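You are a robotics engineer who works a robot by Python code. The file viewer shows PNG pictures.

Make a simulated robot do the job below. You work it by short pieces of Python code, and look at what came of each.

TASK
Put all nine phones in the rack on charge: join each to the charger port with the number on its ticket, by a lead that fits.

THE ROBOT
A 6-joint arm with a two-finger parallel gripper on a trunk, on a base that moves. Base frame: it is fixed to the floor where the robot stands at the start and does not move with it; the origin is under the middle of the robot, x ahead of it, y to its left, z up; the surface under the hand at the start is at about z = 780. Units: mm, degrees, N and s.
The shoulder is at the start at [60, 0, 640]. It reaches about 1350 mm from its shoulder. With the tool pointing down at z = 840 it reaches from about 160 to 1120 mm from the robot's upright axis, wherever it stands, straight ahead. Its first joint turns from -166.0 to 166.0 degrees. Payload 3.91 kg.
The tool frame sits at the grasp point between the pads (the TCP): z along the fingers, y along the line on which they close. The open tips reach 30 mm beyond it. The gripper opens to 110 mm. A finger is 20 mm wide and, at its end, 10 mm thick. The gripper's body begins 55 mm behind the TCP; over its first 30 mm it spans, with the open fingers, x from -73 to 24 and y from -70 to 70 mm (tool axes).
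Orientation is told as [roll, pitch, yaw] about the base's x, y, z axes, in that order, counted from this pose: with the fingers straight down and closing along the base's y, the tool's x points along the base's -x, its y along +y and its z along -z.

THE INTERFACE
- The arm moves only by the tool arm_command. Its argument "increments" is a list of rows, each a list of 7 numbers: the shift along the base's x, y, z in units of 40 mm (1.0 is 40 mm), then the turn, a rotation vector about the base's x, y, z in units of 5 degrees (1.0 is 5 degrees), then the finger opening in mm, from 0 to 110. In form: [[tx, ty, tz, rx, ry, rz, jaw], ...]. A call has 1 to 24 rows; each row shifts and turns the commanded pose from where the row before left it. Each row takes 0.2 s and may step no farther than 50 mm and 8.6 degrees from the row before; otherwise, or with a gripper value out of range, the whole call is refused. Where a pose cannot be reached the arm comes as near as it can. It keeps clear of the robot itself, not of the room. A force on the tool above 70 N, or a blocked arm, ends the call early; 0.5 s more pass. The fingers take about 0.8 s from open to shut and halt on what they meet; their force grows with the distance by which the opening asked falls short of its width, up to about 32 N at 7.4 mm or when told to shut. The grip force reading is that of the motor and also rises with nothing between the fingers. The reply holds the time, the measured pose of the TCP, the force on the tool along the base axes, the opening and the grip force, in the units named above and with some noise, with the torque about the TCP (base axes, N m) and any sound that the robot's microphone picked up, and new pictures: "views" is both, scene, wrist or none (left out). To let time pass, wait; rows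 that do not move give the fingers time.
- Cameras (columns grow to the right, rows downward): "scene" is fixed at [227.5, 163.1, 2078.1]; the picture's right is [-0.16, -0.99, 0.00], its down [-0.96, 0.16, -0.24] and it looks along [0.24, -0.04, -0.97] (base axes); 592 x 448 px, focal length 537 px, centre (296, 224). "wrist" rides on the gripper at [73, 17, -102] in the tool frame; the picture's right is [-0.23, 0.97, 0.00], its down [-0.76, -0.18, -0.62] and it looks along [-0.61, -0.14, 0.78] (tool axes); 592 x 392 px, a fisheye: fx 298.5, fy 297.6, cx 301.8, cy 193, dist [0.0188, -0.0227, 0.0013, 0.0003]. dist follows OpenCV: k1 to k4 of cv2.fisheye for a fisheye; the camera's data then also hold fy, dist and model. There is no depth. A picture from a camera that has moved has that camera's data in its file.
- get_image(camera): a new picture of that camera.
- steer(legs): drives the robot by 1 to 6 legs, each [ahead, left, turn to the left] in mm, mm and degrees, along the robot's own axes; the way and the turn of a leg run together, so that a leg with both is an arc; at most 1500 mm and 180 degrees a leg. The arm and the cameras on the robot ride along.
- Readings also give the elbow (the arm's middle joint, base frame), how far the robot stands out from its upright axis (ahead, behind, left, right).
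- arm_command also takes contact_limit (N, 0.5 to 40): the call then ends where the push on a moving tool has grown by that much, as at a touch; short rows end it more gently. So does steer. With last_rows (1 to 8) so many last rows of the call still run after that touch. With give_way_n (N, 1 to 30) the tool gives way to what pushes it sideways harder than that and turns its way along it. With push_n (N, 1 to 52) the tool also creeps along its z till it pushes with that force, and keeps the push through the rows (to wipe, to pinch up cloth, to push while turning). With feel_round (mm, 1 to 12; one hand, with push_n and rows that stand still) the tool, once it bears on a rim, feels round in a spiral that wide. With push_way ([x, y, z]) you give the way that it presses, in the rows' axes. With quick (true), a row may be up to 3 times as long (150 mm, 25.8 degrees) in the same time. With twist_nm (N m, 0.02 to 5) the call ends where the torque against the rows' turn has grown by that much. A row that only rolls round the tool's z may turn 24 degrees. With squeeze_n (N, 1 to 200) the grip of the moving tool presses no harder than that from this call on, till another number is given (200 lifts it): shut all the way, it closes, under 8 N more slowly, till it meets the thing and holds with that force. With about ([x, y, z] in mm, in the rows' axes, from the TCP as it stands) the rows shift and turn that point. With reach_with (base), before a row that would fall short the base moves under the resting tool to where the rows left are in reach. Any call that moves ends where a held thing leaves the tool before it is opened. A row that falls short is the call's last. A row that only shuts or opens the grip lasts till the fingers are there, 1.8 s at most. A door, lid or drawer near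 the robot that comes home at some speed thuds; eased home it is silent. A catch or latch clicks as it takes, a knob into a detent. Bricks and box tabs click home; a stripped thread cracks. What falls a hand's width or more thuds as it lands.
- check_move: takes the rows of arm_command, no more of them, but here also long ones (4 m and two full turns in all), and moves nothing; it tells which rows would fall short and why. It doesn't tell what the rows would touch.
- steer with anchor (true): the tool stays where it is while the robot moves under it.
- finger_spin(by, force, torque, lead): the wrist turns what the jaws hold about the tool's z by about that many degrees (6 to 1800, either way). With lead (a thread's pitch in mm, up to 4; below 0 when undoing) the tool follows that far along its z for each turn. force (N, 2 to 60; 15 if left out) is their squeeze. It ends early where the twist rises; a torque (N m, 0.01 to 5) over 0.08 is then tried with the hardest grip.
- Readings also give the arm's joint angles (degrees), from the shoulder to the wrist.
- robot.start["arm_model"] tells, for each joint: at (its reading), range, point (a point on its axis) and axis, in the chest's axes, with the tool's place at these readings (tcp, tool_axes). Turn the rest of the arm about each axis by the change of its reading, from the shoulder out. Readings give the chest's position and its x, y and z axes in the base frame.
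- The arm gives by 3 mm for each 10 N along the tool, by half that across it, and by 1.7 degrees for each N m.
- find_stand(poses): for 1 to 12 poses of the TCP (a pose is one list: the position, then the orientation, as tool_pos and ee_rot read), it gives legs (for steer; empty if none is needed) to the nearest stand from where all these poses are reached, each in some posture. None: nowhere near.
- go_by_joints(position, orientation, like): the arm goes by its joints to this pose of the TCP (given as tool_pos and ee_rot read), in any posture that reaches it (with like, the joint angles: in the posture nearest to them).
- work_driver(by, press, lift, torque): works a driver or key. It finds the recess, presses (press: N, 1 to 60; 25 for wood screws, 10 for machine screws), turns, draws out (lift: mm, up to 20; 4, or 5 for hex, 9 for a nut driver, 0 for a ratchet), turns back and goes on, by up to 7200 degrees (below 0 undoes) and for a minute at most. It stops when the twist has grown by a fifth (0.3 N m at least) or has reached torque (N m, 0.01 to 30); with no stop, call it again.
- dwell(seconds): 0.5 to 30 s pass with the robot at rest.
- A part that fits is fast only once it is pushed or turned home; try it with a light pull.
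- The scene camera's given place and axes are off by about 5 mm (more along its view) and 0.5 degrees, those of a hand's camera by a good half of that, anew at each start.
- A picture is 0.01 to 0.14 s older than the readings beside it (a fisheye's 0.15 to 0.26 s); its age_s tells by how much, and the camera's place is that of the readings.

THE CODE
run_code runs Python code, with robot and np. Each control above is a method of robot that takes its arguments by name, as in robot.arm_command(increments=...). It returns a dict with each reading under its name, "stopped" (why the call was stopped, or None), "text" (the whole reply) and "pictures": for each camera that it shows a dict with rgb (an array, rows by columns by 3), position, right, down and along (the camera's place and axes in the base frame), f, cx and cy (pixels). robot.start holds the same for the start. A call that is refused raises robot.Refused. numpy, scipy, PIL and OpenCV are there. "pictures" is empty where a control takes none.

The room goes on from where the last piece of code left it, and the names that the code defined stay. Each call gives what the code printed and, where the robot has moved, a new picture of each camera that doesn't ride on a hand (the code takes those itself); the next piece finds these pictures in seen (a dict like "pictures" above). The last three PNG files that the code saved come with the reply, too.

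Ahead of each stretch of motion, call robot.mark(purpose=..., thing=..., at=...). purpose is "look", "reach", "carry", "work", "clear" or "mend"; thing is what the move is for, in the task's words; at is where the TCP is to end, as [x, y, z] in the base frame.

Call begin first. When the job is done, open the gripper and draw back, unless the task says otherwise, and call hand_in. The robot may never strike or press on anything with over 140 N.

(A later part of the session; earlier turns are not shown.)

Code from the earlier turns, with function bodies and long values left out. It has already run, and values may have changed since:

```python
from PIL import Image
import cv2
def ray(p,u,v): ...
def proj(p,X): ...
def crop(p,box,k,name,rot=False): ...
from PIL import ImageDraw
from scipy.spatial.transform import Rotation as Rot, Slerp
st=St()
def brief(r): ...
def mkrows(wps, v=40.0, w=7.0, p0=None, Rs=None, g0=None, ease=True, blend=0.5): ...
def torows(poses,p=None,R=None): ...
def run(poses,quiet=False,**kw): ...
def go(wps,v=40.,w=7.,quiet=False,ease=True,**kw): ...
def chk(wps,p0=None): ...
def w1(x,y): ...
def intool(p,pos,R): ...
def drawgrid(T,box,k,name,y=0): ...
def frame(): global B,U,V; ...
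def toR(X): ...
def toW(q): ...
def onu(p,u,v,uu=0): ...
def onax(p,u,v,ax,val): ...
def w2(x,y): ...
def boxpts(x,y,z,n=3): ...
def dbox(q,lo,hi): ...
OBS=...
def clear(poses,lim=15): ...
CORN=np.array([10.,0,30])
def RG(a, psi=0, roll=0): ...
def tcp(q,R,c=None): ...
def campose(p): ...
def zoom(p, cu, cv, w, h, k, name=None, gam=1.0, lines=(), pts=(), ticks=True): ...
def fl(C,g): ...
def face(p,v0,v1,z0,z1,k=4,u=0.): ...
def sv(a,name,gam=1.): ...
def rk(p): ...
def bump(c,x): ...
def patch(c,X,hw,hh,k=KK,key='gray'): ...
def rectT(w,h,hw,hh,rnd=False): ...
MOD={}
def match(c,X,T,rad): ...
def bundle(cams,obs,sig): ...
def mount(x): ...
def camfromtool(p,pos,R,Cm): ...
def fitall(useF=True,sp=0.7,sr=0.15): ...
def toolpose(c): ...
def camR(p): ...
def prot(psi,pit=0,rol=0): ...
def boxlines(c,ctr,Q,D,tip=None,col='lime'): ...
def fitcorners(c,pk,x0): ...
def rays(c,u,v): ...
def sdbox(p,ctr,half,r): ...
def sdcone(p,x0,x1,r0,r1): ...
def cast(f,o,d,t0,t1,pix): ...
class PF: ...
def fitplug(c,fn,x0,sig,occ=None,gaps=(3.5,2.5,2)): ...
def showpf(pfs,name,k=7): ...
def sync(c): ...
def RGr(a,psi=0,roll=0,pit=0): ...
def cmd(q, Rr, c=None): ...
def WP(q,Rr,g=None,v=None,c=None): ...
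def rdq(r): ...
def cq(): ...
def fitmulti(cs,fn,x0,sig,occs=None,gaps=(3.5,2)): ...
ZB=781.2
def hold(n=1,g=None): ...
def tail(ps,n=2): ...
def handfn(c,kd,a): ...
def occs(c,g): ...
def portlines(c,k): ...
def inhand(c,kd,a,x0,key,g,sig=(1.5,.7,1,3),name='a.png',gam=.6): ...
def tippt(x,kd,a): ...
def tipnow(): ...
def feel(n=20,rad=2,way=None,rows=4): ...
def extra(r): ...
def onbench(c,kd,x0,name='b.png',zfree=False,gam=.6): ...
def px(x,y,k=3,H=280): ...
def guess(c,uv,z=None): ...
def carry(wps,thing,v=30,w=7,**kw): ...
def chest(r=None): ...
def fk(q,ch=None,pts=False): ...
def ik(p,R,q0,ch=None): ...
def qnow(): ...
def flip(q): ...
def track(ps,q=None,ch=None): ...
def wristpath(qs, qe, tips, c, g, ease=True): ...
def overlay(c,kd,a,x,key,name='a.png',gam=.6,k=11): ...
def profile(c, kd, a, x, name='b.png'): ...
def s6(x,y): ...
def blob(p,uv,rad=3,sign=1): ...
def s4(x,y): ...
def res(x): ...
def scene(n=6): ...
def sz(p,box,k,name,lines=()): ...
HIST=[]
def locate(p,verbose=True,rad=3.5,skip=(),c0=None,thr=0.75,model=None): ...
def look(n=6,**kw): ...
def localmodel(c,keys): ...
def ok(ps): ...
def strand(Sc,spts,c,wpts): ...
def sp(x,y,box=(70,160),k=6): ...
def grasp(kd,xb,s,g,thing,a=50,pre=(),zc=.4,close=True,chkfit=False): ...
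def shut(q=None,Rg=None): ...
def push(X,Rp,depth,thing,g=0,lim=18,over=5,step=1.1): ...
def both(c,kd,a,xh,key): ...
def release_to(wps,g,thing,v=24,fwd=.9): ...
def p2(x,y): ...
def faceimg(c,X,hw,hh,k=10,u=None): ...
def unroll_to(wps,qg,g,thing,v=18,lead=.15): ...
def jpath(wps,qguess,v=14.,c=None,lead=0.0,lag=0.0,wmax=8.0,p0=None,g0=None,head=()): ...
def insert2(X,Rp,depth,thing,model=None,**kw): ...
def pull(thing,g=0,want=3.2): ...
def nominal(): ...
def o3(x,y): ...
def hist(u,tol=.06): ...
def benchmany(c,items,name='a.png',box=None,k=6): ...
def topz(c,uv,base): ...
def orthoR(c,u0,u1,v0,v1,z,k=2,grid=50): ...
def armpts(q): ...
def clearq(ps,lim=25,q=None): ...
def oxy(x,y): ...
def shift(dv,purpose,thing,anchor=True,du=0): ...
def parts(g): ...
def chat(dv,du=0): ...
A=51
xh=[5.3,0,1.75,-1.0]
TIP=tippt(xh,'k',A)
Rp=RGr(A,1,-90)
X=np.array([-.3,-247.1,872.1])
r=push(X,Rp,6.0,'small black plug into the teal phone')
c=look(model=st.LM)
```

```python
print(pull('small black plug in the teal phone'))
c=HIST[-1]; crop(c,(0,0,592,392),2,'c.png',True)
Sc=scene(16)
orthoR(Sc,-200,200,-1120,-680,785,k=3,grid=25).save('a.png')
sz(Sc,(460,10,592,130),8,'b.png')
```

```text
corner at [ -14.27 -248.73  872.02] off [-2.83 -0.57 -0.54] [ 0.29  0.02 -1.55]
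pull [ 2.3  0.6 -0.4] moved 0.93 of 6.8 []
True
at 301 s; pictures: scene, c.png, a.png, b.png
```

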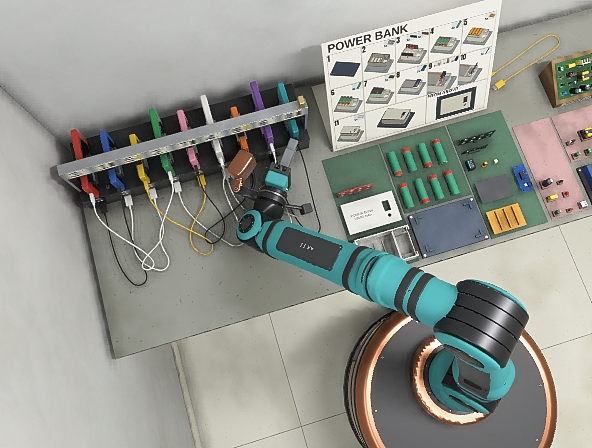

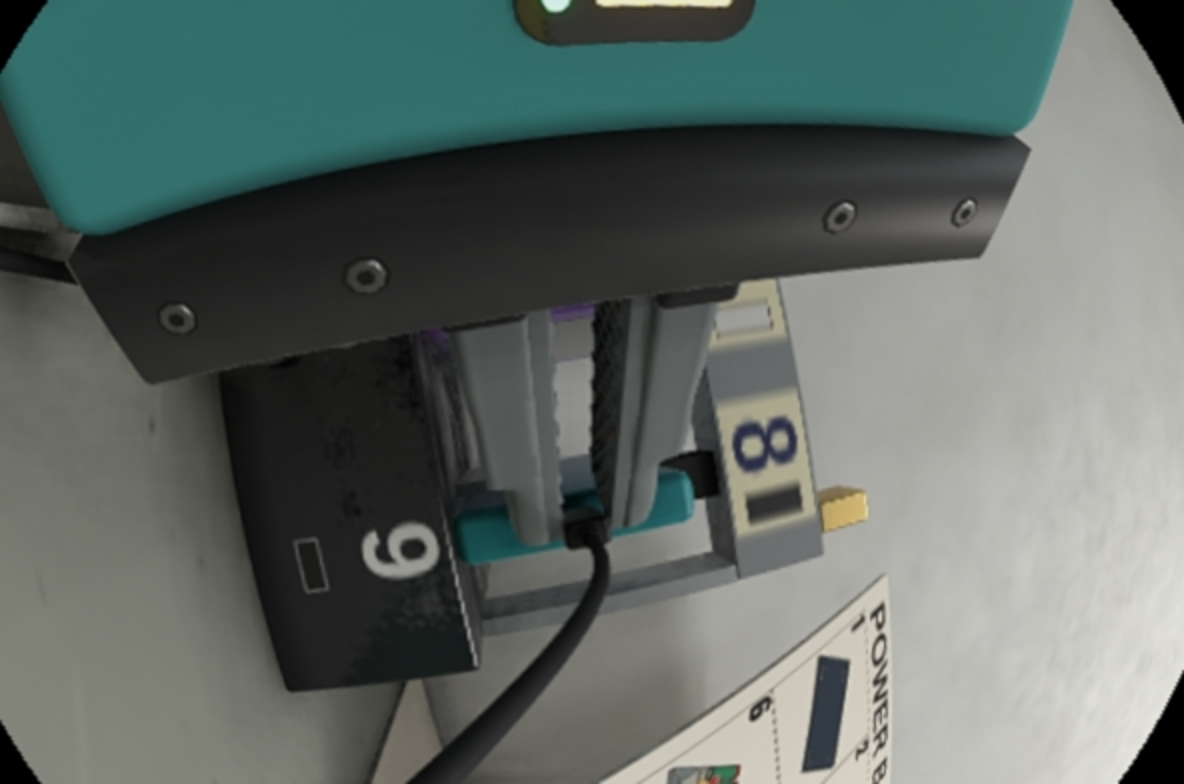

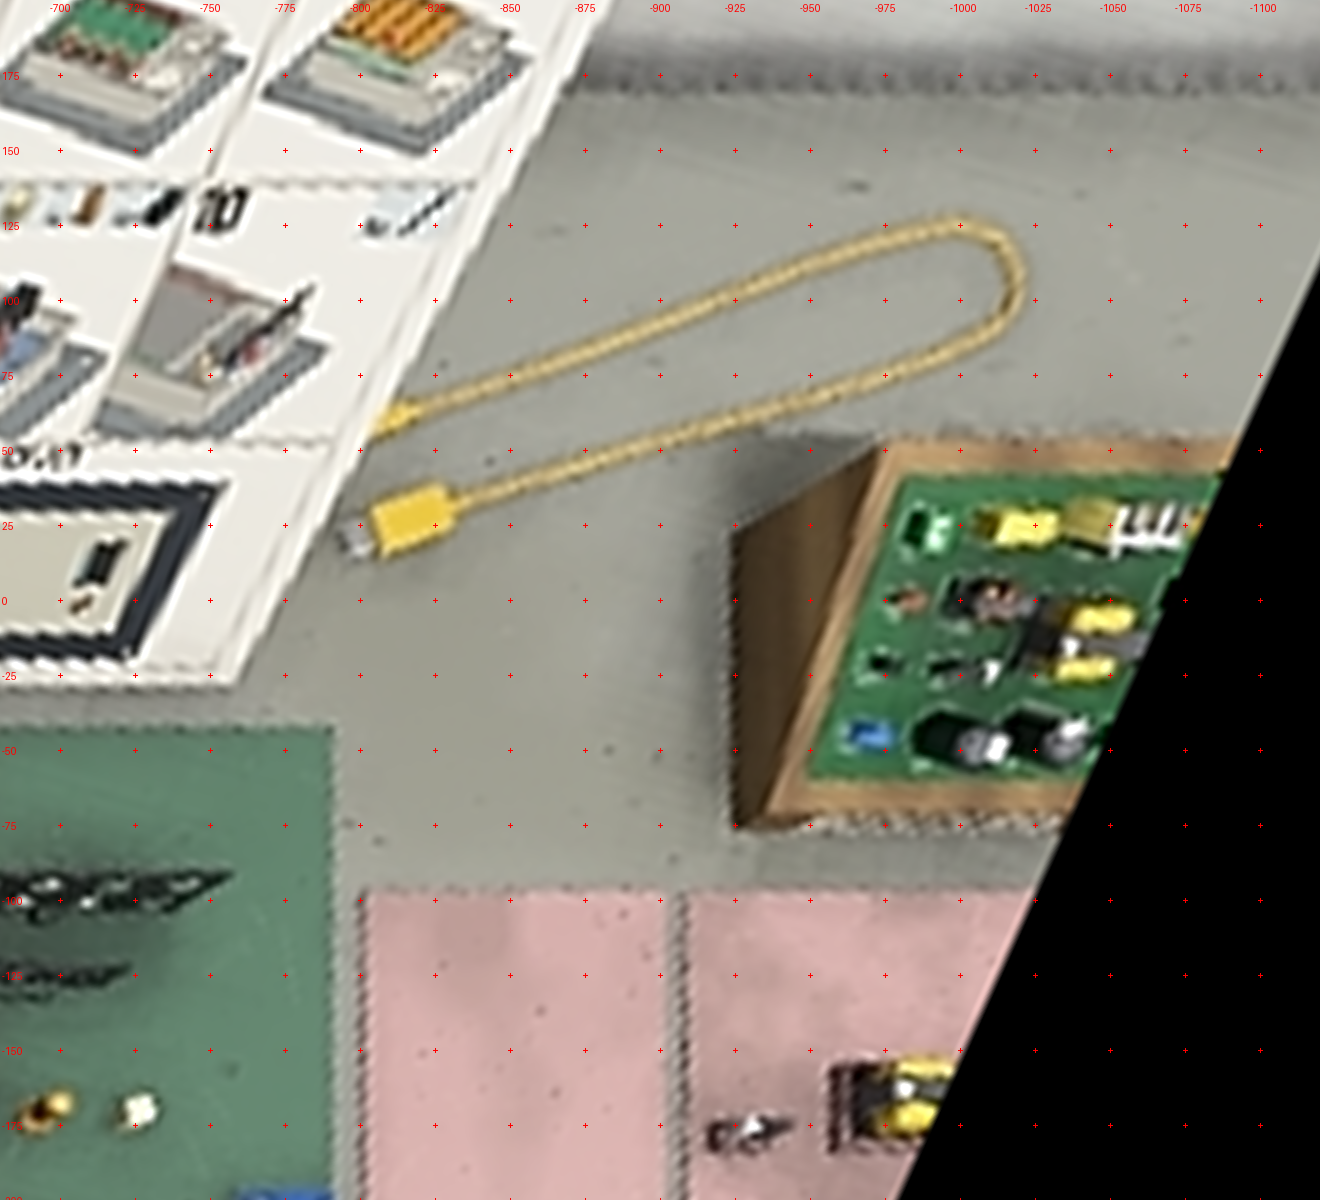

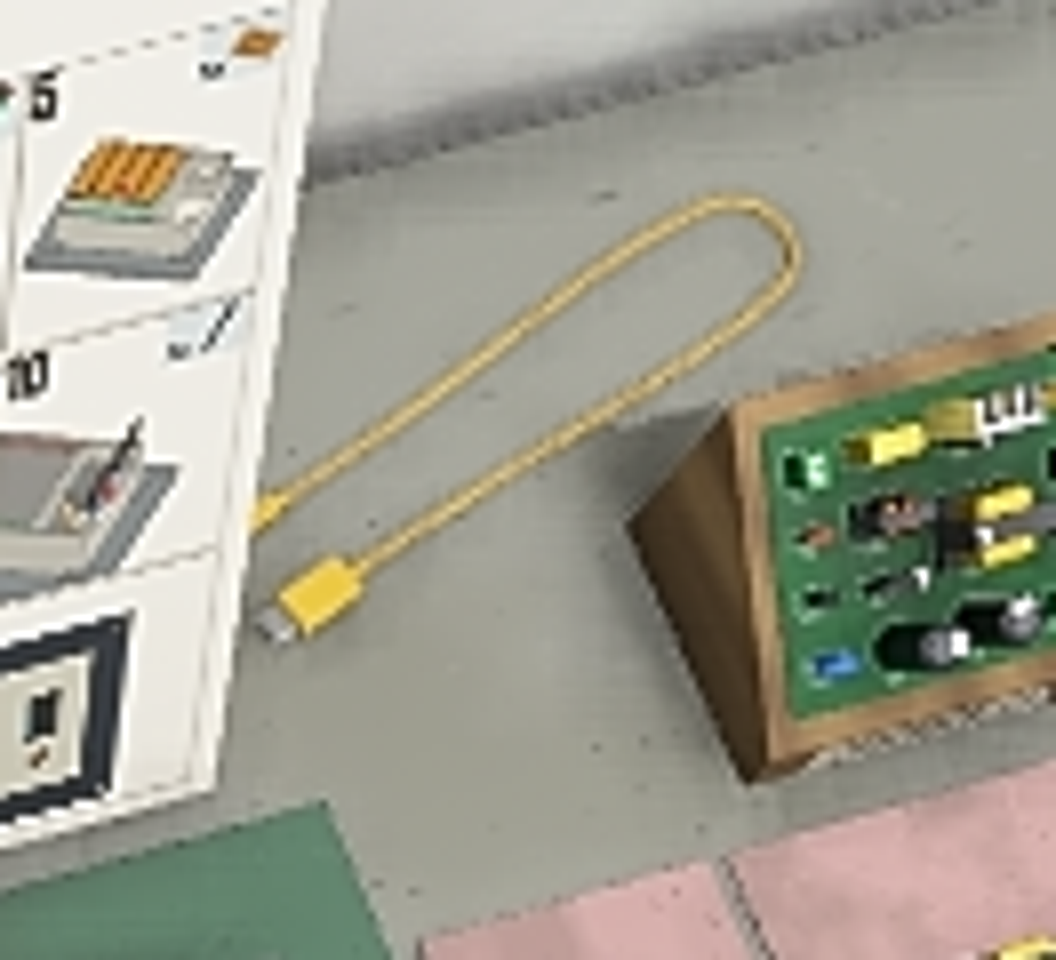

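```python
orthoR(Sc,-1300,-100,-1500,100,0,k=.7,grid=100).save('a.png')
ch0=chest(); print(toR(ch0[0]))
def pxR(x,y): return (460+(x+.5)/8-.5,10+(y+.5)/8-.5)
for nm,(x,y),ax,val in[('disp back bottom',(627,523),2,ZB),('disp front bottom',(752,785),2,ZB),('disp back top',(735,400),1,-924),('disp front top',(775,762),1,-924),('poster br',(213,790),2,ZB),('poster mid',(300,185),1,-758),('poster mid2',(328,0),1,-758),('usb rear',(358,575),2,ZB+5),('usb front',(293,614),2,ZB+5)]:
    print(nm,onax(Sc,*pxR(x,y),ax,val).round(1))
h=HIST[85]; 
for nm,(x,y) in[('teal top',(548,226))]: pass
h=HIST[84]; print('teal top',onax(h,*p2(1095,146),0,-.3).round(1),'purple top',onax(h,*p2(1007,150),0,-.3).round(1))
for a in(40,43,46):
  for dv in(-100,-200,-300,-400):
    ch=(ch0[0]+V*dv,ch0[1]); Rg=RGr(a,110); q=np.array([28,-821,781.6])
    print(a,dv,ik(*cmd(q,Rg),[-20,15,110,-50,100,150],ch).round())
```

```text
[-675.68682557 -528.55867045  639.8       ]
disp back bottom [  23.9 -927.   781.2]
disp front bottom [ -75.7 -929.   781.2]
disp back top [  21.5 -924.   862. ]
disp front top [ -78.  -924.   804.8]
poster br [ -27.1 -759.2  781.2]
poster mid [  77.1 -758.   967.1]
poster mid2 [ 104.4 -758.  1016. ]
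usb rear [  29.5 -831.1  786.2]
usb front [  22.4 -805.2  786.2]
teal top [  -0.3 -245.1  904.7] purple top [  -0.3 -185.9  912.2]
40 -100 [ 16.  26.  89.  29.  94. 222.]
40 -200 [  9.  23.  94.  32.  90. 227.]
40 -300 [  2.  21.  97.  35.  85. 231.]
40 -400 [ -5.  20.  98.  38.  81. 237.]
43 -100 [ 17.  27.  88.  31.  97. 222.]
43 -200 [ 10.  24.  93.  34.  92. 226.]
43 -300 [  3.  21.  97.  37.  87. 230.]
43 -400 [ -5.  20.  98.  40.  83. 235.]
46 -100 [ 17.  28.  88.  32.  99. 222.]
46 -200 [ 10.  24.  93.  36.  94. 225.]
46 -300 [  3.  22.  97.  39.  89. 230.]
46 -400 [ -4.  21.  98.  42.  84. 234.]
at 301 s; pictures: a.png
```

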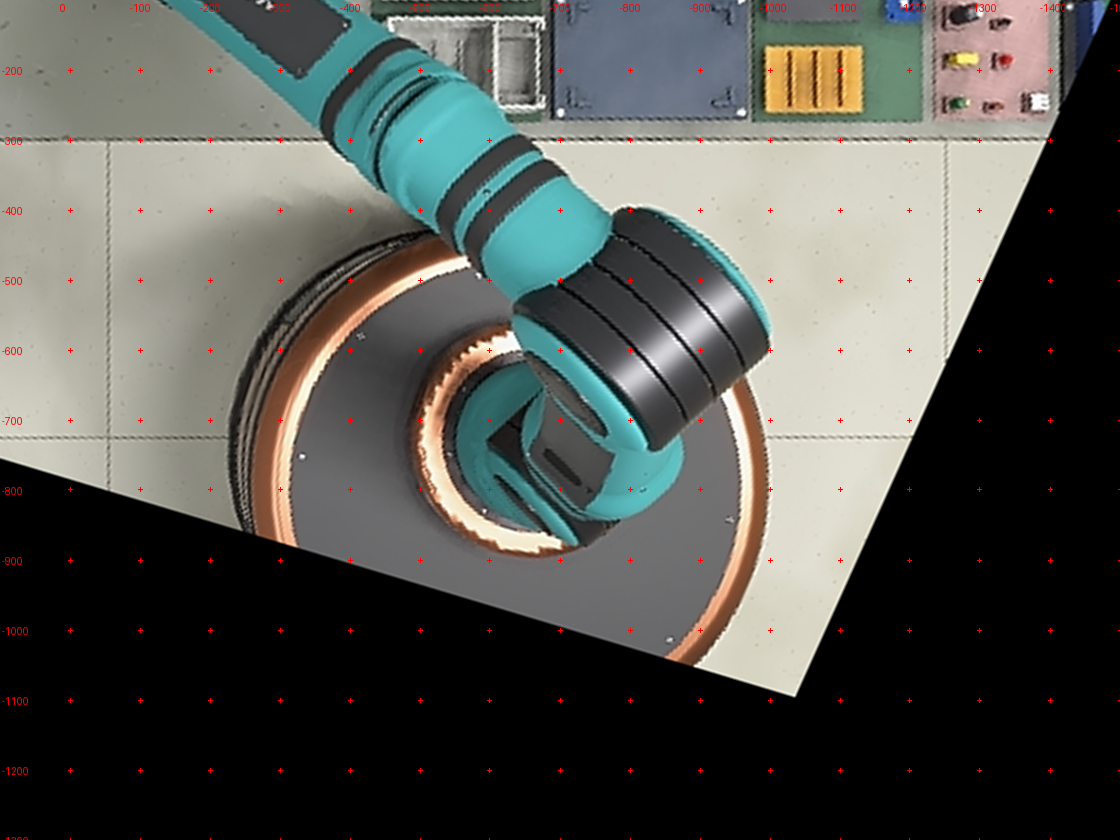

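```python
for i,u_ in enumerate(np.arange(-78,24,8.5)): OBS['disp%d'%i]=((u_,-1200,780),(24.5,-924,805+(u_+8.5+78)*.56))
for i,u_ in enumerate(np.arange(-78,10,17)): OBS['dparts%d'%i]=((u_-10,-1200,780),(12,-942,805+(u_+17+78)*.56+14))
OBS['rack']=((0,-200,780),(170,285,914)); OBS['rackR']=((0,-285,780),(170,-200,835)); OBS['teal']=((0,-254,780),(170,-241,905)); OBS['tealplug']=((-32,-251,866),(0,-244,878))
def grp(cl):
    o={}
    for k,x in cl.items():
        k2=k.rstrip('0123456789'); o[k2]=float(min(o.get(k2,99),x))
    return o
_parts=parts
def parts(g):
    P=_parts(g); P['body']=np.vstack([P['body'],boxpts((-24,24),(-60,60),(-105,-55),13)]); return P
for a in(38,40,42,44,47):
    Rg=RGr(a,110); q=np.array([26.5,-817,781.6])+prot(110)[:,0]*(13.1-17.3)
    T_=tippt([4.2,0,3.4,0],'A',a)
    print(a,grp(clear([(*cmd(q,Rg),24)],30)),'\n   ',grp(clear([(*cmd(MOD['A9'][0]+[7.5,0,0],RGr(a,0),T_),15)],25)))
```

```text
38 {'fing/bench': -0.2, 'body/disp': 9.8, 'body/dparts': 11.9, 'copper/poster': 9.9, 'cam/disp': 11.9, 'cam/dparts': 24.4} 
    {'fing/bench': 15.1, 'fing/rackR': 3.9, 'fing/teal': 4.4, 'fing/tealplug': 17.2, 'body/tealplug': 15.0, 'copper/rack': 17.5, 'copper/bar': 7.1, 'copper/teal': 7.9}
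40 {'fing/bench': -0.2, 'body/disp': 5.6, 'body/dparts': 8.5, 'copper/poster': 14.2, 'cam/disp': 12.5, 'cam/dparts': 25.0} 
    {'fing/bench': 15.1, 'fing/rackR': 4.3, 'fing/teal': 4.8, 'fing/tealplug': 18.3, 'body/tealplug': 17.5, 'copper/rack': 17.5, 'copper/bar': 11.6, 'copper/teal': 11.2}
42 {'fing/bench': -0.2, 'body/disp': 1.8, 'body/dparts': 5.5, 'copper/poster': 18.4, 'cam/disp': 13.0, 'cam/dparts': 25.5} 
    {'fing/bench': 15.1, 'fing/rackR': 4.8, 'fing/teal': 5.3, 'fing/tealplug': 19.6, 'body/tealplug': 20.2, 'copper/rack': 17.5, 'copper/bar': 16.1, 'copper/teal': 12.3}
44 {'fing/bench': -0.2, 'body/disp': -0.9, 'body/dparts': 2.6, 'copper/poster': 22.7, 'cam/disp': 13.4, 'cam/dparts': 25.9} 
    {'fing/bench': 15.1, 'fing/rackR': 5.3, 'fing/teal': 5.7, 'fing/tealplug': 21.0, 'body/tealplug': 22.9, 'copper/rack': 18.1, 'copper/bar': 20.6, 'copper/teal': 13.8}
47 {'fing/bench': -0.2, 'body/disp': -4.0, 'body/dparts': -1.6, 'copper/poster': 29.3, 'cam/bench': 28.1, 'cam/disp': 14.0, 'cam/dparts': 26.5} 
    {'fing/bench': 15.1, 'fing/rackR': 6.0, 'fing/teal': 6.5, 'fing/tealplug': 23.3, 'copper/rack': 20.6, 'copper/teal': 17.7}
at 301 s; pictures: none, as the robot has not moved
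```

```python
st.dp=B@np.array([-.4,-.4,-.6]); st.dR=np.eye(3)
A=40
q0=st.tp+st.tR@CORN; Rr0=st.tR.copy()
for dv in(0,-100,-200):
    W=[WP(q0+[-30,18,25],Rr0,22),WP([-70,-250,910],RGr(A,0,-45),22),WP([-80,-300,915],RGr(A,0),22)]
    W+= [WP(np.array(q)-[0,dv*f,0],RGr(A,h),24) for q,h,f in[([-90,-550,915],40,.5),([-70,-800,910],85,1),([0,-830,880],110,1),([28,-821,781.6],110,1),([30,-830,1050],110,1),([-40,-840,1250],90,1),([-150,-830,1330],60,1),([-250,-600,1340],30,.5),([-280,-300,1340],0,0)]]
    ps=[w[:3] for w in W]
    print(dv,robot.check_move(increments=torows(ps))['text']); print(track(ps).round())
```

```text
0 would fall short: row 8, 9, 10 (row 8: joint 5 at its end (1 is at the shoulder); short by 91.0 mm and 1.0 degrees; another posture of the arm reaches the last pose; with reach_with the robot looks for a place from which the rows are in reach)
[[ -52.   13.  116.  -96.   83.   40.]
 [ -49.    5.  109.  -62.   70.   50.]
 [ -34.   -7.  116.  -28.   38.   44.]
 [   6.   -9.  117.   41.   53.  -74.]
 [  27.   14.   92.   34.   95. -123.]
 [  23.   26.   77.   25.  108. -140.]
 [  22.   31.   81.   25.  100. -142.]
 [  22.   30.   54.   30.  125. -129.]
 [  28.   28.   35.   46.  133.  -98.]
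 [  36.   12.   49.   46.  120.  -80.]
 [  18.  -16.   78.   32.   93.  -46.]
 [ -50.  -16.   77.  -25.   87.   36.]]
-100 would fall short: row 8, 9, 10 (row 8: joint 5 at its end (1 is at the shoulder); short by 35.0 mm and 1.0 degrees; another posture of the arm reaches the last pose; with reach_with the robot looks for a place from which the rows are in reach)
[[ -52.   13.  116.  -96.   83.   40.]
 [ -49.    5.  109.  -62.   70.   50.]
 [ -34.   -7.  116.  -28.   38.   44.]
 [  -0.   -9.  118.   39.   49.  -68.]
 [  20.    9.   99.   36.   90. -119.]
 [  17.   22.   85.   28.  103. -136.]
 [  16.   26.   88.   28.   95. -139.]
 [  16.   24.   63.   32.  119. -125.]
 [  22.   19.   48.   44.  126.  -97.]
 [  28.    4.   59.   44.  114.  -76.]
 [  10.  -18.   79.   28.   90.  -40.]
 [ -50.  -16.   77.  -25.   87.   36.]]
-200 would fall short: row 9 (row 9: joint 5 at its end (1 is at the shoulder); short by 130.0 mm and 12.0 degrees; another posture of the arm reaches the last pose; with reach_with the robot looks for a place from which the rows are in reach)
[[ -52.   13.  116.  -96.   83.   40.]
 [ -49.    5.  109.  -62.   70.   50.]
 [ -34.   -7.  116.  -28.   38.   44.]
 [  -6.  -10.  119.   37.   46.  -62.]
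 [  12.    5.  104.   39.   85. -113.]
 [  10.   18.   90.   31.   98. -131.]
 [   9.   23.   93.   31.   91. -134.]
 [  10.   20.   69.   34.  114. -120.]
 [  14.   14.   56.   43.  119.  -93.]
 [  19.   -1.   65.   42.  108.  -70.]
 [   1.  -19.   79.   24.   86.  -33.]
 [ -50.  -16.   77.  -25.   87.   36.]]
at 301 s; pictures: scene
```

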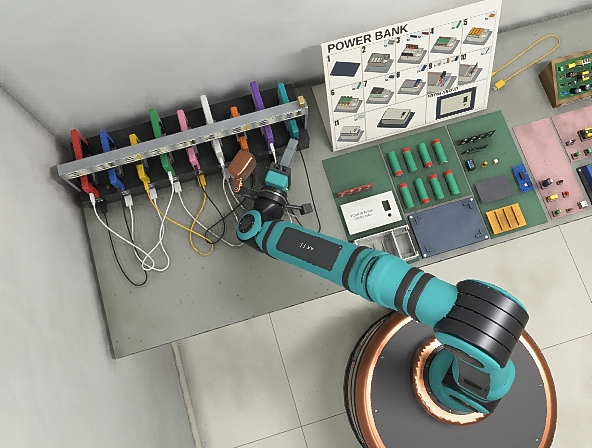

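```python
MOD.pop('F9',None); st.LM=None
pr=st.p+U*.8; hd=[(pr,st.R,22)]*2
W=[WP(q0+[-27,18,4],Rr0,22,11),WP([-60,-224,897],RGr(47,0,-62),22,14),WP([-75,-255,918],RGr(44,0,-22),22,22),WP([-90,-400,925],RGr(A,15,0),24,42),WP([-90,-650,915],RGr(A,55),24,44),WP([-55,-815,895],RGr(A,95),24,36),WP([10,-828,860],RGr(A,110),24,20)]
ps=mkrows(W,p0=pr,g0=22,w=7.5,blend=.9)
rows=np.array(torows(hd+ps)); print(len(rows),np.linalg.norm(rows[:,:3],axis=1).max()*40,np.linalg.norm(rows[:,3:6],axis=1).max()*5)
print(grp(clear(ps,40)),grp(clearq(ps,60)))
Q=track(ps); print(Q[::3].round(),Q[-1].round())
for p,R,g in ps[:14]: print(toR(p+R@CORN).round(1), np.degrees(Rot.from_matrix(R@st.R.T).magnitude()).round(1))
print(robot.check_move(increments=torows(ps[::2][:23]+ps[-1:]))['text'])
```

```text
34 43.88152346291597 7.4798051357243125
{'fing/rack': 29.3, 'fing/bar': 35.5, 'fing/rackR': 18.3, 'fing/teal': 13.6, 'fing/tealplug': -2.2, 'body/bench': 31.1, 'copper/rack': 14.5, 'wrist/bench': 35.5, 'fing/poster': 39.1, 'copper/poster': 32.9, 'cam/dparts': 34.8} {'drum/bench': 30.5, 'neck/bench': 49.3}
[[ -50.   15.  116.  -97.   82.   42.]
 [ -52.   14.  116.  -93.   82.   43.]
 [ -53.   10.  112.  -78.   76.   49.]
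 [ -49.    4.  111.  -65.   65.   54.]
 [ -43.   -3.  114.  -50.   49.   52.]
 [ -23.  -12.  119.   -5.   32.    3.]
 [  -0.  -11.  119.   36.   45.  -60.]
 [  16.   -3.  112.   43.   68.  -93.]
 [  23.    8.  100.   38.   86. -114.]
 [  26.   19.   87.   30.  100. -131.]
 [  23.   26.   79.   26.  105. -139.]] [  23.   27.   78.   25.  106. -140.]
[ -20.7 -246.2  872.2] 0.3
[ -29.4 -239.9  873.5] 0.8
[ -37.8 -234.2  875.3] 1.2
[ -44.4 -230.8  878.9] 4.6
[ -49.4 -229.1  884.1] 11.5
[ -54.3 -227.3  889.5] 18.9
[ -58.8 -226.6  894.6] 26.4
[ -62.4 -229.7  898.7] 33.8
[ -65.3 -235.6  902.2] 41.3
[ -68.1 -241.5  905.9] 48.7
[ -70.9 -247.   910. ] 56.2
[ -73.7 -254.2  914.3] 63.5
[ -76.8 -274.1  917.4] 70.0
[ -80.4 -308.4  919.3] 75.8
every row is in reach
at 301 s; pictures: scene
```

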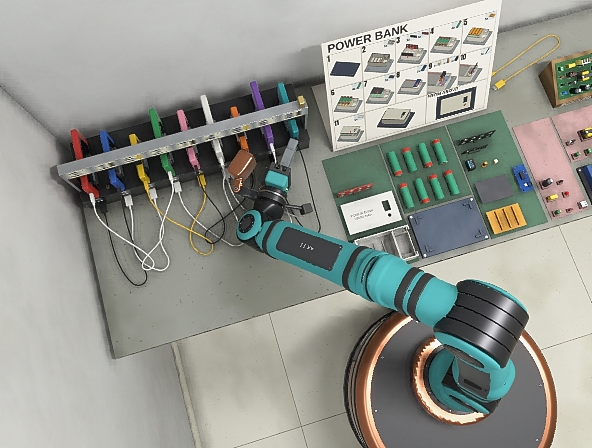

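```python
W1=[WP(q0+[-27,18,4],Rr0,22,11),WP([-60,-224,897],RGr(47,0,-62),22,14),WP([-75,-255,918],RGr(44,0,-22),22,22),WP([-85,-310,922],RGr(A,4,0),24,30)]
ps=mkrows(W1,p0=pr,g0=22,w=7.5,blend=.9); print(len(ps)); ok(hd+ps)
robot.mark(purpose='clear',thing='black lead in the teal phone',at=W1[-1][0].tolist())
r=run(tail(hd+ps,1)); extra(r)
c=look(); crop(c,(0,0,592,280),2,'a.png',True)
```

```text
17
t 306.2 pos [646.2, -3.0, 949.6] rot [-0.1, -40.2, 11.7] F [0.5, 0.2, -0.6] T [0.02, 0.03, -0.03] gap 23.3 0.0 q [-32.8, -8.5, 0.0, 116.4, -23.3, 36.1, 35.6]  
loc [-0.83 -0.3   0.43  0.3  -0.03  0.14] F7:0.0 A9:0.2 D5:0.2 D6:0.1 D8:0.1 D9:0.1
corner at [ -84.09 -310.94  921.81] off [-1.31  0.54 -0.41] [-0.18  0.33 -0.11]
at 306 s; pictures: scene, a.png
```

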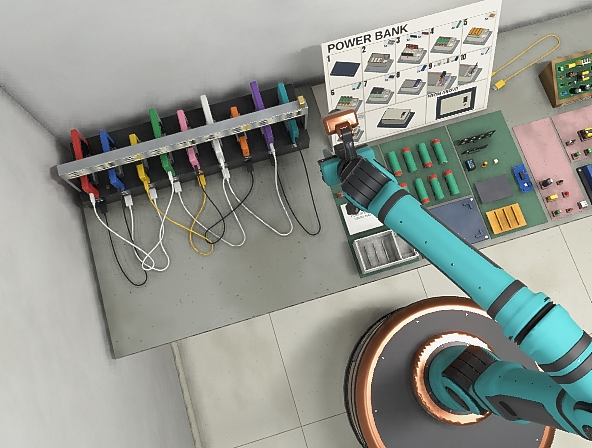

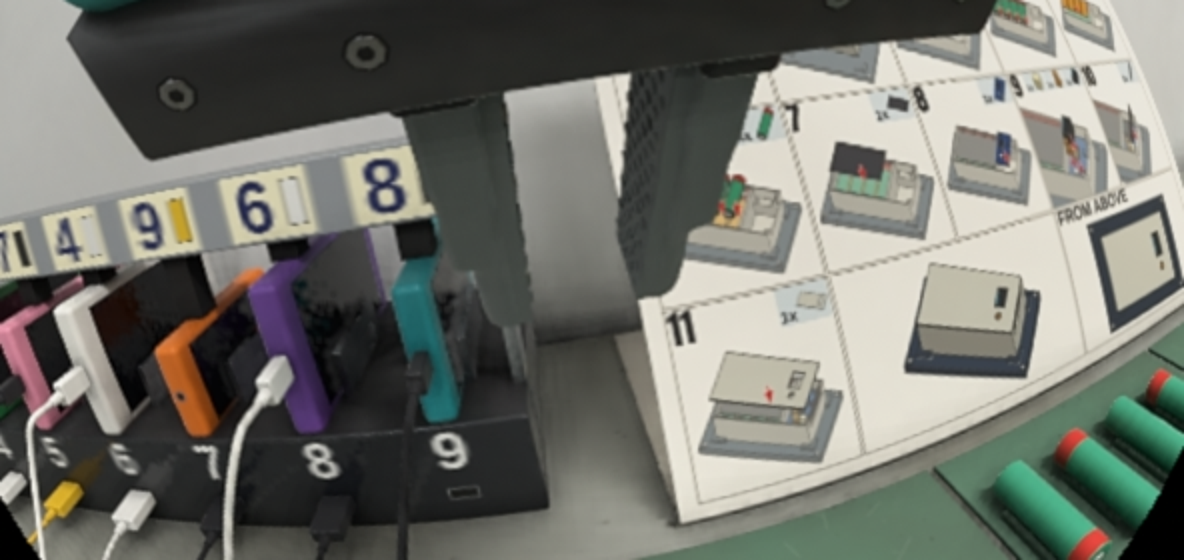

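```python
st.dp=B@np.array([-.4,-.4,-.6]); st.dR=np.eye(3)
W2=[WP([-90,-480,922],RGr(A,30,0),24,42),WP([-88,-680,915],RGr(A,62),24,42),WP([-55,-815,895],RGr(A,95),24,34),WP([10,-826,862],RGr(A,110),24,20)]
ps=mkrows(W2,w=7.2,blend=1.2); print(len(ps),grp(clear(ps,40)),grp(clearq(ps,60))); ok(ps)
robot.mark(purpose='reach',thing='USB plug of the last yellow lead',at=cmd([28,-821,781.6],RGr(A,110))[0].tolist())
r=run(tail(ps,2)); extra(r)
c=look(); crop(c,(0,0,592,392),2,'a.png',True)
```

```text
19 {'fing/poster': 37.8, 'copper/poster': 31.7, 'cam/dparts': 36.7} {}
t 311.2 pos [826.7, -509.9, 889.9] rot [-0.1, -40.3, 117.7] F [0.4, 0.1, -0.3] T [-0.04, 0.01, 0.02] gap 23.3 0.1 q [22.7, 26.9, 0.0, 78.1, 25.5, 106.2, -140.3]  
  > mean force: [-0.07, 0.03, 0.3]
loc [0. 0. 0. 0. 0. 0.] 
corner at [  11.59 -829.22  861.18] off [-1.99  2.82  0.22] [-0.36 -0.07  0.07]
at 311 s; pictures: scene, a.png
```

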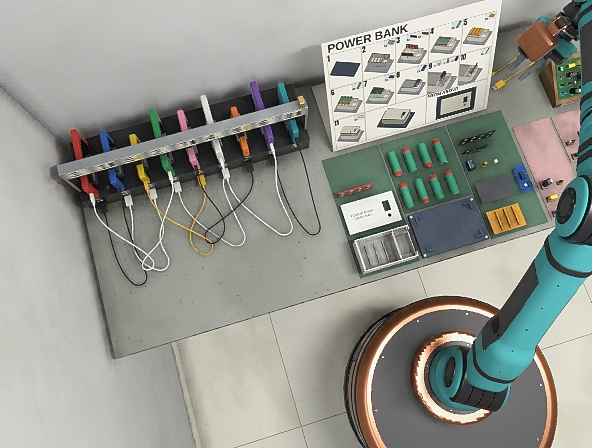

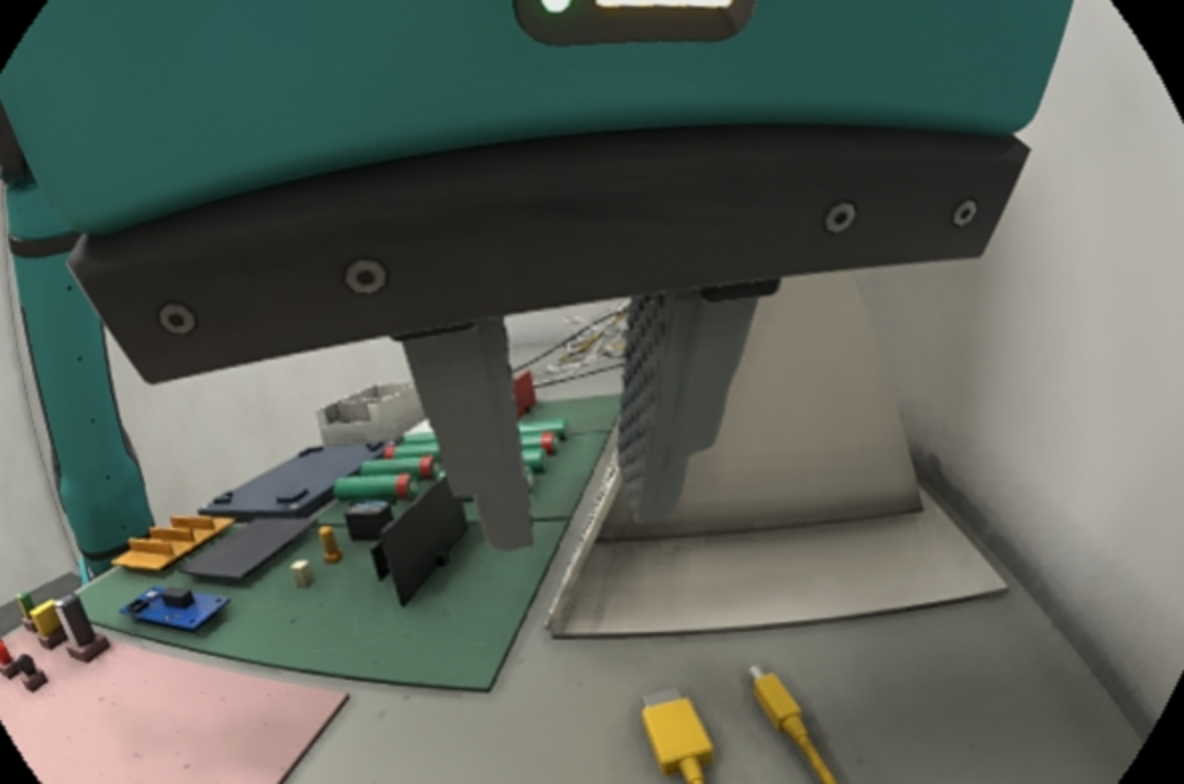

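```python
def pf_(x,y): return (591.5-(x+.5)/2+0, 391.5-(y+.5)/2+0)
print('poster corner',onax(c,*pf_(548,628),2,ZB).round(1),'foot',onax(c,*pf_(1005,590),2,ZB+1).round(1),'mat',onax(c,*pf_(490,689),2,ZB+1).round(1),onax(c,*pf_(347,696),2,ZB+1).round(1))
xs=benchmany(c,[('A',pf_(677,727),108),('y',pf_(776,692),110)],'a.png')
S2=scene(10)
L=[]
for n,P in parts(24).items():
    if n in('body','cam','copper'):
        q=st.tp+P@st.tR.T; uv=proj(S2,q); from scipy.spatial import ConvexHull
        h=ConvexHull(uv).vertices; L.append((uv[np.r_[h,h[0]]],'red'))
sz(S2,(480,0,592,120),8,'b.png',L)
```

```text
poster corner [ -28.5 -751.6  781.2] foot [ 163.5 -759.   782.2] mat [ -40.7 -794.   782.2] [ -96.4 -806.3  782.2]
A [  27.57 -819.54  108.72] rms 5.6
y [  59.21 -806.44  108.56] rms 5.0
at 311 s; pictures: a.png, b.png
```

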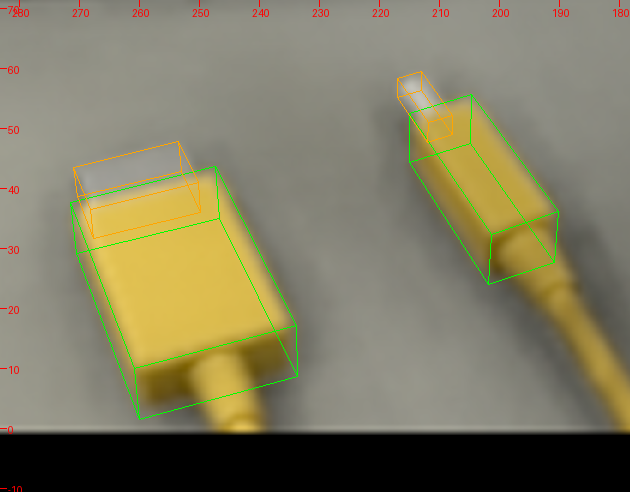

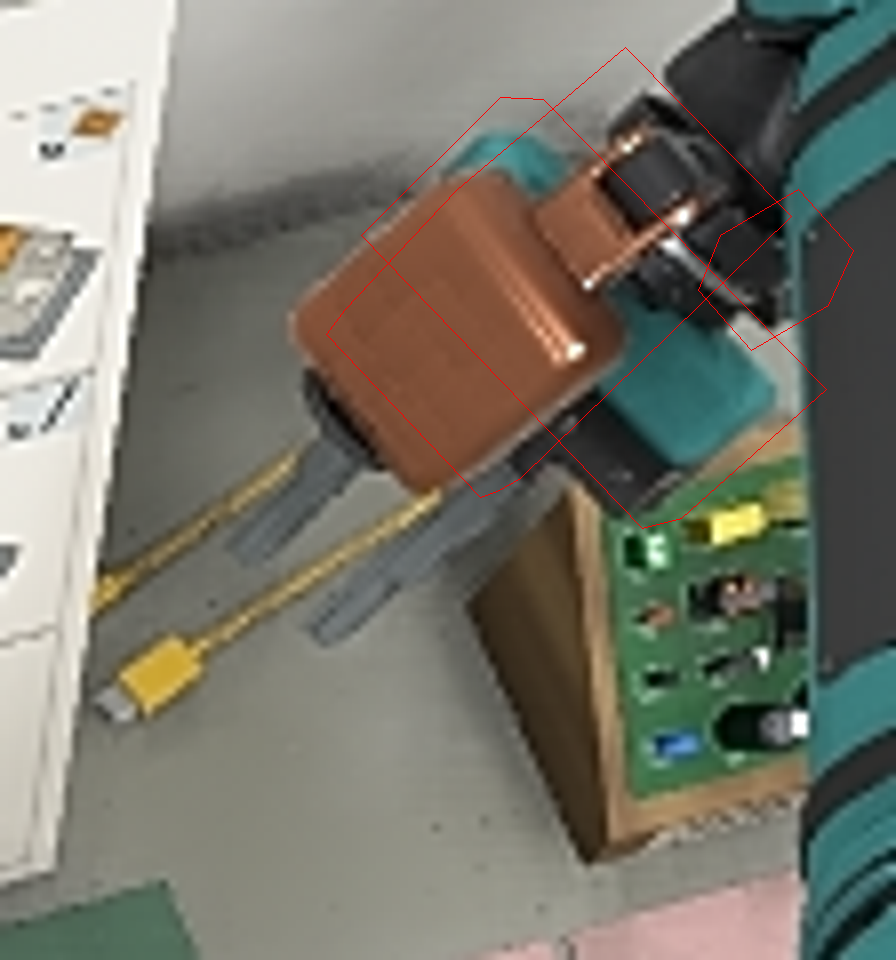

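```python
L=[]
g=23.3
for sgn in(1,-1):
    P=np.array([[-10,sgn*g/2,30],[10,sgn*g/2,30],[10,sgn*(g/2+10),30],[-10,sgn*(g/2+10),30],[-10,sgn*g/2,30],[-10,sgn*g/2,-55]]); L.append((proj(S2,st.tp+P@st.tR.T),'red'))
for z in(-55,-77):
    P=np.array([[-24,-60,z],[24,-60,z],[24,60,z],[-24,60,z],[-24,-60,z]]); L.append((proj(S2,st.tp+P@st.tR.T),'cyan'))
for y in(-32,32):
    P=np.array([[x_,y,z] for x_,z in((-72,-51),(-85,-47),(-99,-46),(-106,-55),(-111,-75),(-116,-97),(-86,-108),(-92,-145))]); L.append((proj(S2,st.tp+P@st.tR.T),'lime'))
sz(S2,(480,0,592,120),8,'b.png',L)
def sp(x,y): return (480+(x+.5)/8-.5,(y+.5)/8-.5)
for nm,xy in[('cop front right',(292,318)),('cop front left',(420,490)),('ridge r',(470,178)),('ridge l',(575,350))]:
    for y in((-32,-26) if 'r' in nm.split()[-1][0] else (32,26)):
        d=ray(S2,*sp(*xy)) if 'ray' in globals() else None
        o=(S2['position']-st.tp)@st.tR; dd=d@st.tR; t=(y-o[1])/dd[1]; print(nm,y,(o+t*dd).round(1))
```

```text
cop front right -32 [-149.8  -32.   -53.5]
cop front right -26 [-180.2  -26.   -60.1]
cop front left 32 [-185.2   32.   -55.2]
cop front left 26 [-145.6   26.   -46.4]
ridge r -32 [-113.7  -32.  -101.1]
ridge r -26 [-144.9  -26.  -106.5]
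ridge l 32 [-179.1   32.  -102.6]
ridge l 26 [-139.3   26.   -95.3]
at 311 s; pictures: b.png
```

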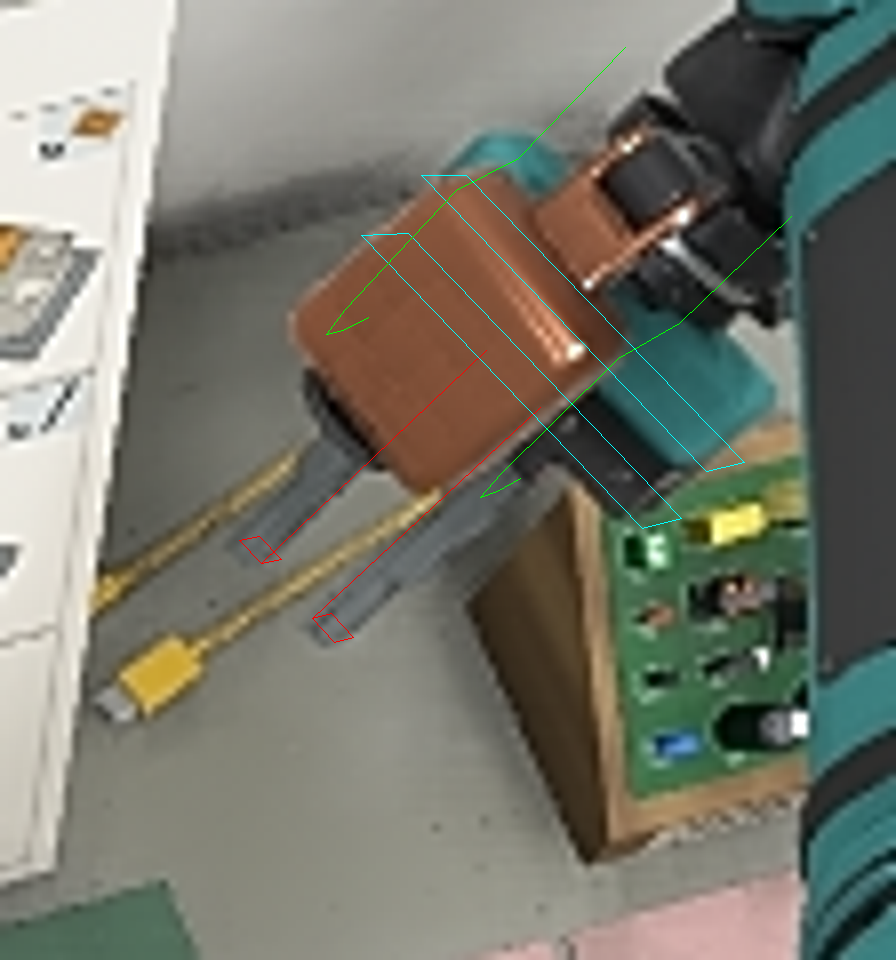

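```python
for i,h in list(enumerate(HIST))[-5:]:
    p,R=toolpose(h); print(i,(p+R@CORN).round(2))
p,R=toolpose(HIST[-3])
xs_=np.arange(-140,100,.25); zs_=np.arange(-170,50,.25); ims=[]
for y in(-30,):
    P=p+np.stack(np.broadcast_arrays(xs_[None,:],y,zs_[:,None]),-1)@R.T; uv=proj(Sc,P).astype(np.float32)
    im=Image.fromarray(cv2.remap(Sc['rgb'],uv[...,0],uv[...,1],cv2.INTER_CUBIC)); d=ImageDraw.Draw(im)
    T=lambda x,z:((x+140)*4,(z+170)*4)
    d.line([T(*a) for a in((-72,-51),(-85,-47),(-99,-46),(-106,-55),(-111,-75),(-116,-97),(-86,-108),(-92,-145))],fill='lime')
    d.line([T(*a) for a in((-24,-55),(24,-55),(24,-105),(-24,-105),(-24,-55))],fill='cyan')
    o=(Sc['position']-p)@R; print(o)
    Pf=np.array([[-10,-15,-55],[-10,-15,30],[10,-15,30],[10,-15,-55]]); t=(y-o[1])/(Pf[:,1]-o[1]); Pf=o+t[:,None]*(Pf-o); d.line([T(a[0],a[2]) for a in Pf],fill='red')
    for x in range(-140,100,20): d.text(T(x,-170),str(x),fill='red')
    for z in range(-160,50,20): d.text(T(-140,z),str(z),fill='red')
    im.save('a.png')
```

```text
91 [ -23.48 -248.83  871.98]
92 [ -15.2  -248.84  872.17]
93 [ -14.27 -248.73  872.02]
94 [ -84.09 -310.94  921.81]
95 [  11.59 -829.22  861.18]
[  168.31528391 -1193.18722822  -444.05513664]
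at 311 s; pictures: a.png
```

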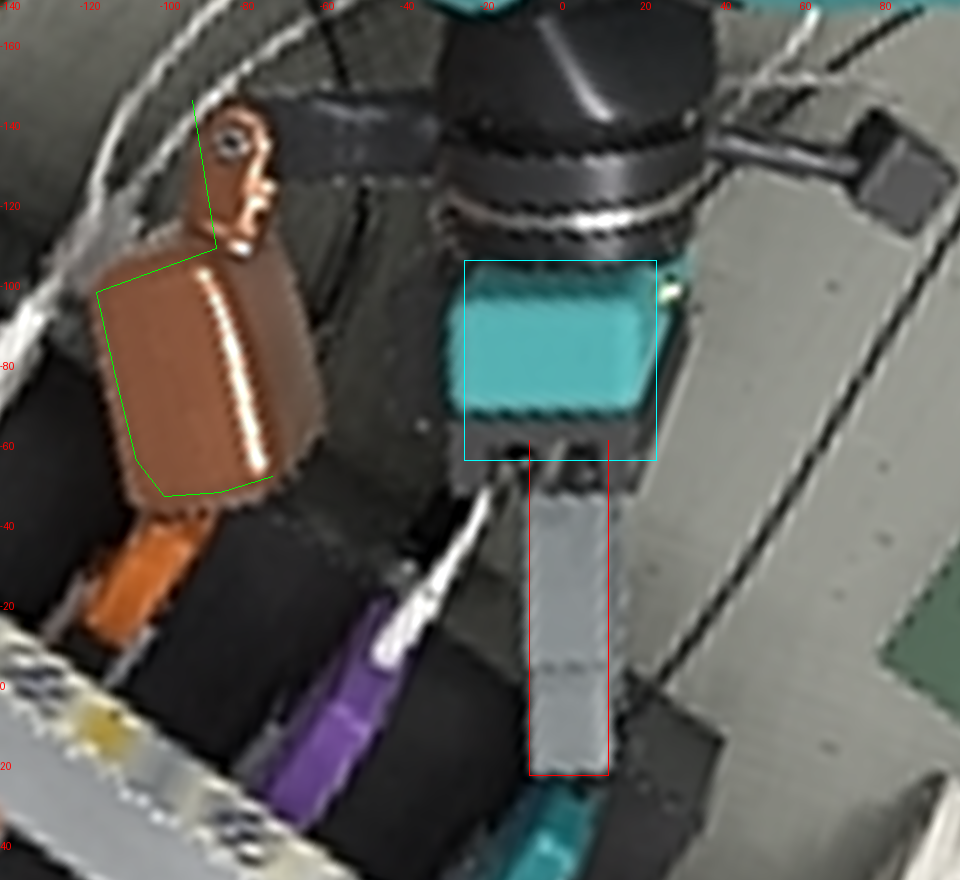

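```python
A=41; s=18.3
for k in [k for k in OBS if k.startswith(('disp','dparts'))]: OBS.pop(k)
for i,u_ in enumerate(np.arange(-78,23,3.)): OBS['disp%d'%i]=((u_,-1200,780),(23.5,-928,859-(23-u_-1.5)*.545))
for i,u_ in enumerate(np.arange(-78,10,17)): OBS['dparts%d'%i]=((u_-10,-1200,780),(10,-946,803+(u_+17+78)*.545+12))
def parts(g):
    P=_parts(g); P['body']=np.vstack([P['body'],boxpts((-24,24),(-60,60),(-105,-55),13)])
    P['copper']=np.vstack([P['copper'],[[x_,y,z] for x_,z in((-104,-44),(-90,-46),(-76,-50),(-108,-52),(-117,-100)) for y in(-30,-10,10,30)]]); return P
OBS['bar']=((27.7,-290,922),(60,290,956))
xb=xs[0]; d=prot(xb[2])[:,0]; Rg=RGr(A,xb[2]); q=np.array([xb[0],xb[1],ZB+.4])+d*(13.1-s)
sv=st.dp.copy(),st.dR.copy(); st.dp=np.zeros(3); st.dR=np.eye(3); print(grp(clear([(*cmd(q,Rg),24)],30))); st.dp,st.dR=sv
ps=mkrows([WP(q+[0,0,30],Rg,24)],v=18); ok(ps)
robot.mark(purpose='reach',thing='USB plug of the last yellow lead',at=cmd(q,Rg)[0].tolist())
r=run(tail(ps)); c=look(); crop(c,(0,0,592,280),2,'a.png',True)
xs=benchmany(c,[('A',proj(c,np.array([xb[0],xb[1],ZB+7.8])),xb[2])],'b.png')
S2=scene(10); sz(S2,(480,0,592,120),8,'c.png')
```

```text
{'fing/bench': 0.4, 'body/disp': 7.7, 'body/dparts': 9.2, 'copper/poster': 14.3, 'cam/disp': 18.5}
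t 312.5 pos [843.3, -503.8, 841.3] rot [0.4, -40.8, 116.2] F [-0.6, 0.5, -0.8] T [-0.01, 0.02, -0.01] gap 23.3 0.1 q [22.0, 29.2, 0.0, 79.7, 26.0, 102.6, -140.0]  
loc [0. 0. 0. 0. 0. 0.] 
corner at [  28.31 -822.57  811.29] off [-1.06  0.93  0.53] [-0.12 -0.47 -0.04]
A [  27.54 -821.82  108.48] rms 8.4
at 312 s; pictures: scene, a.png, b.png, c.png
```

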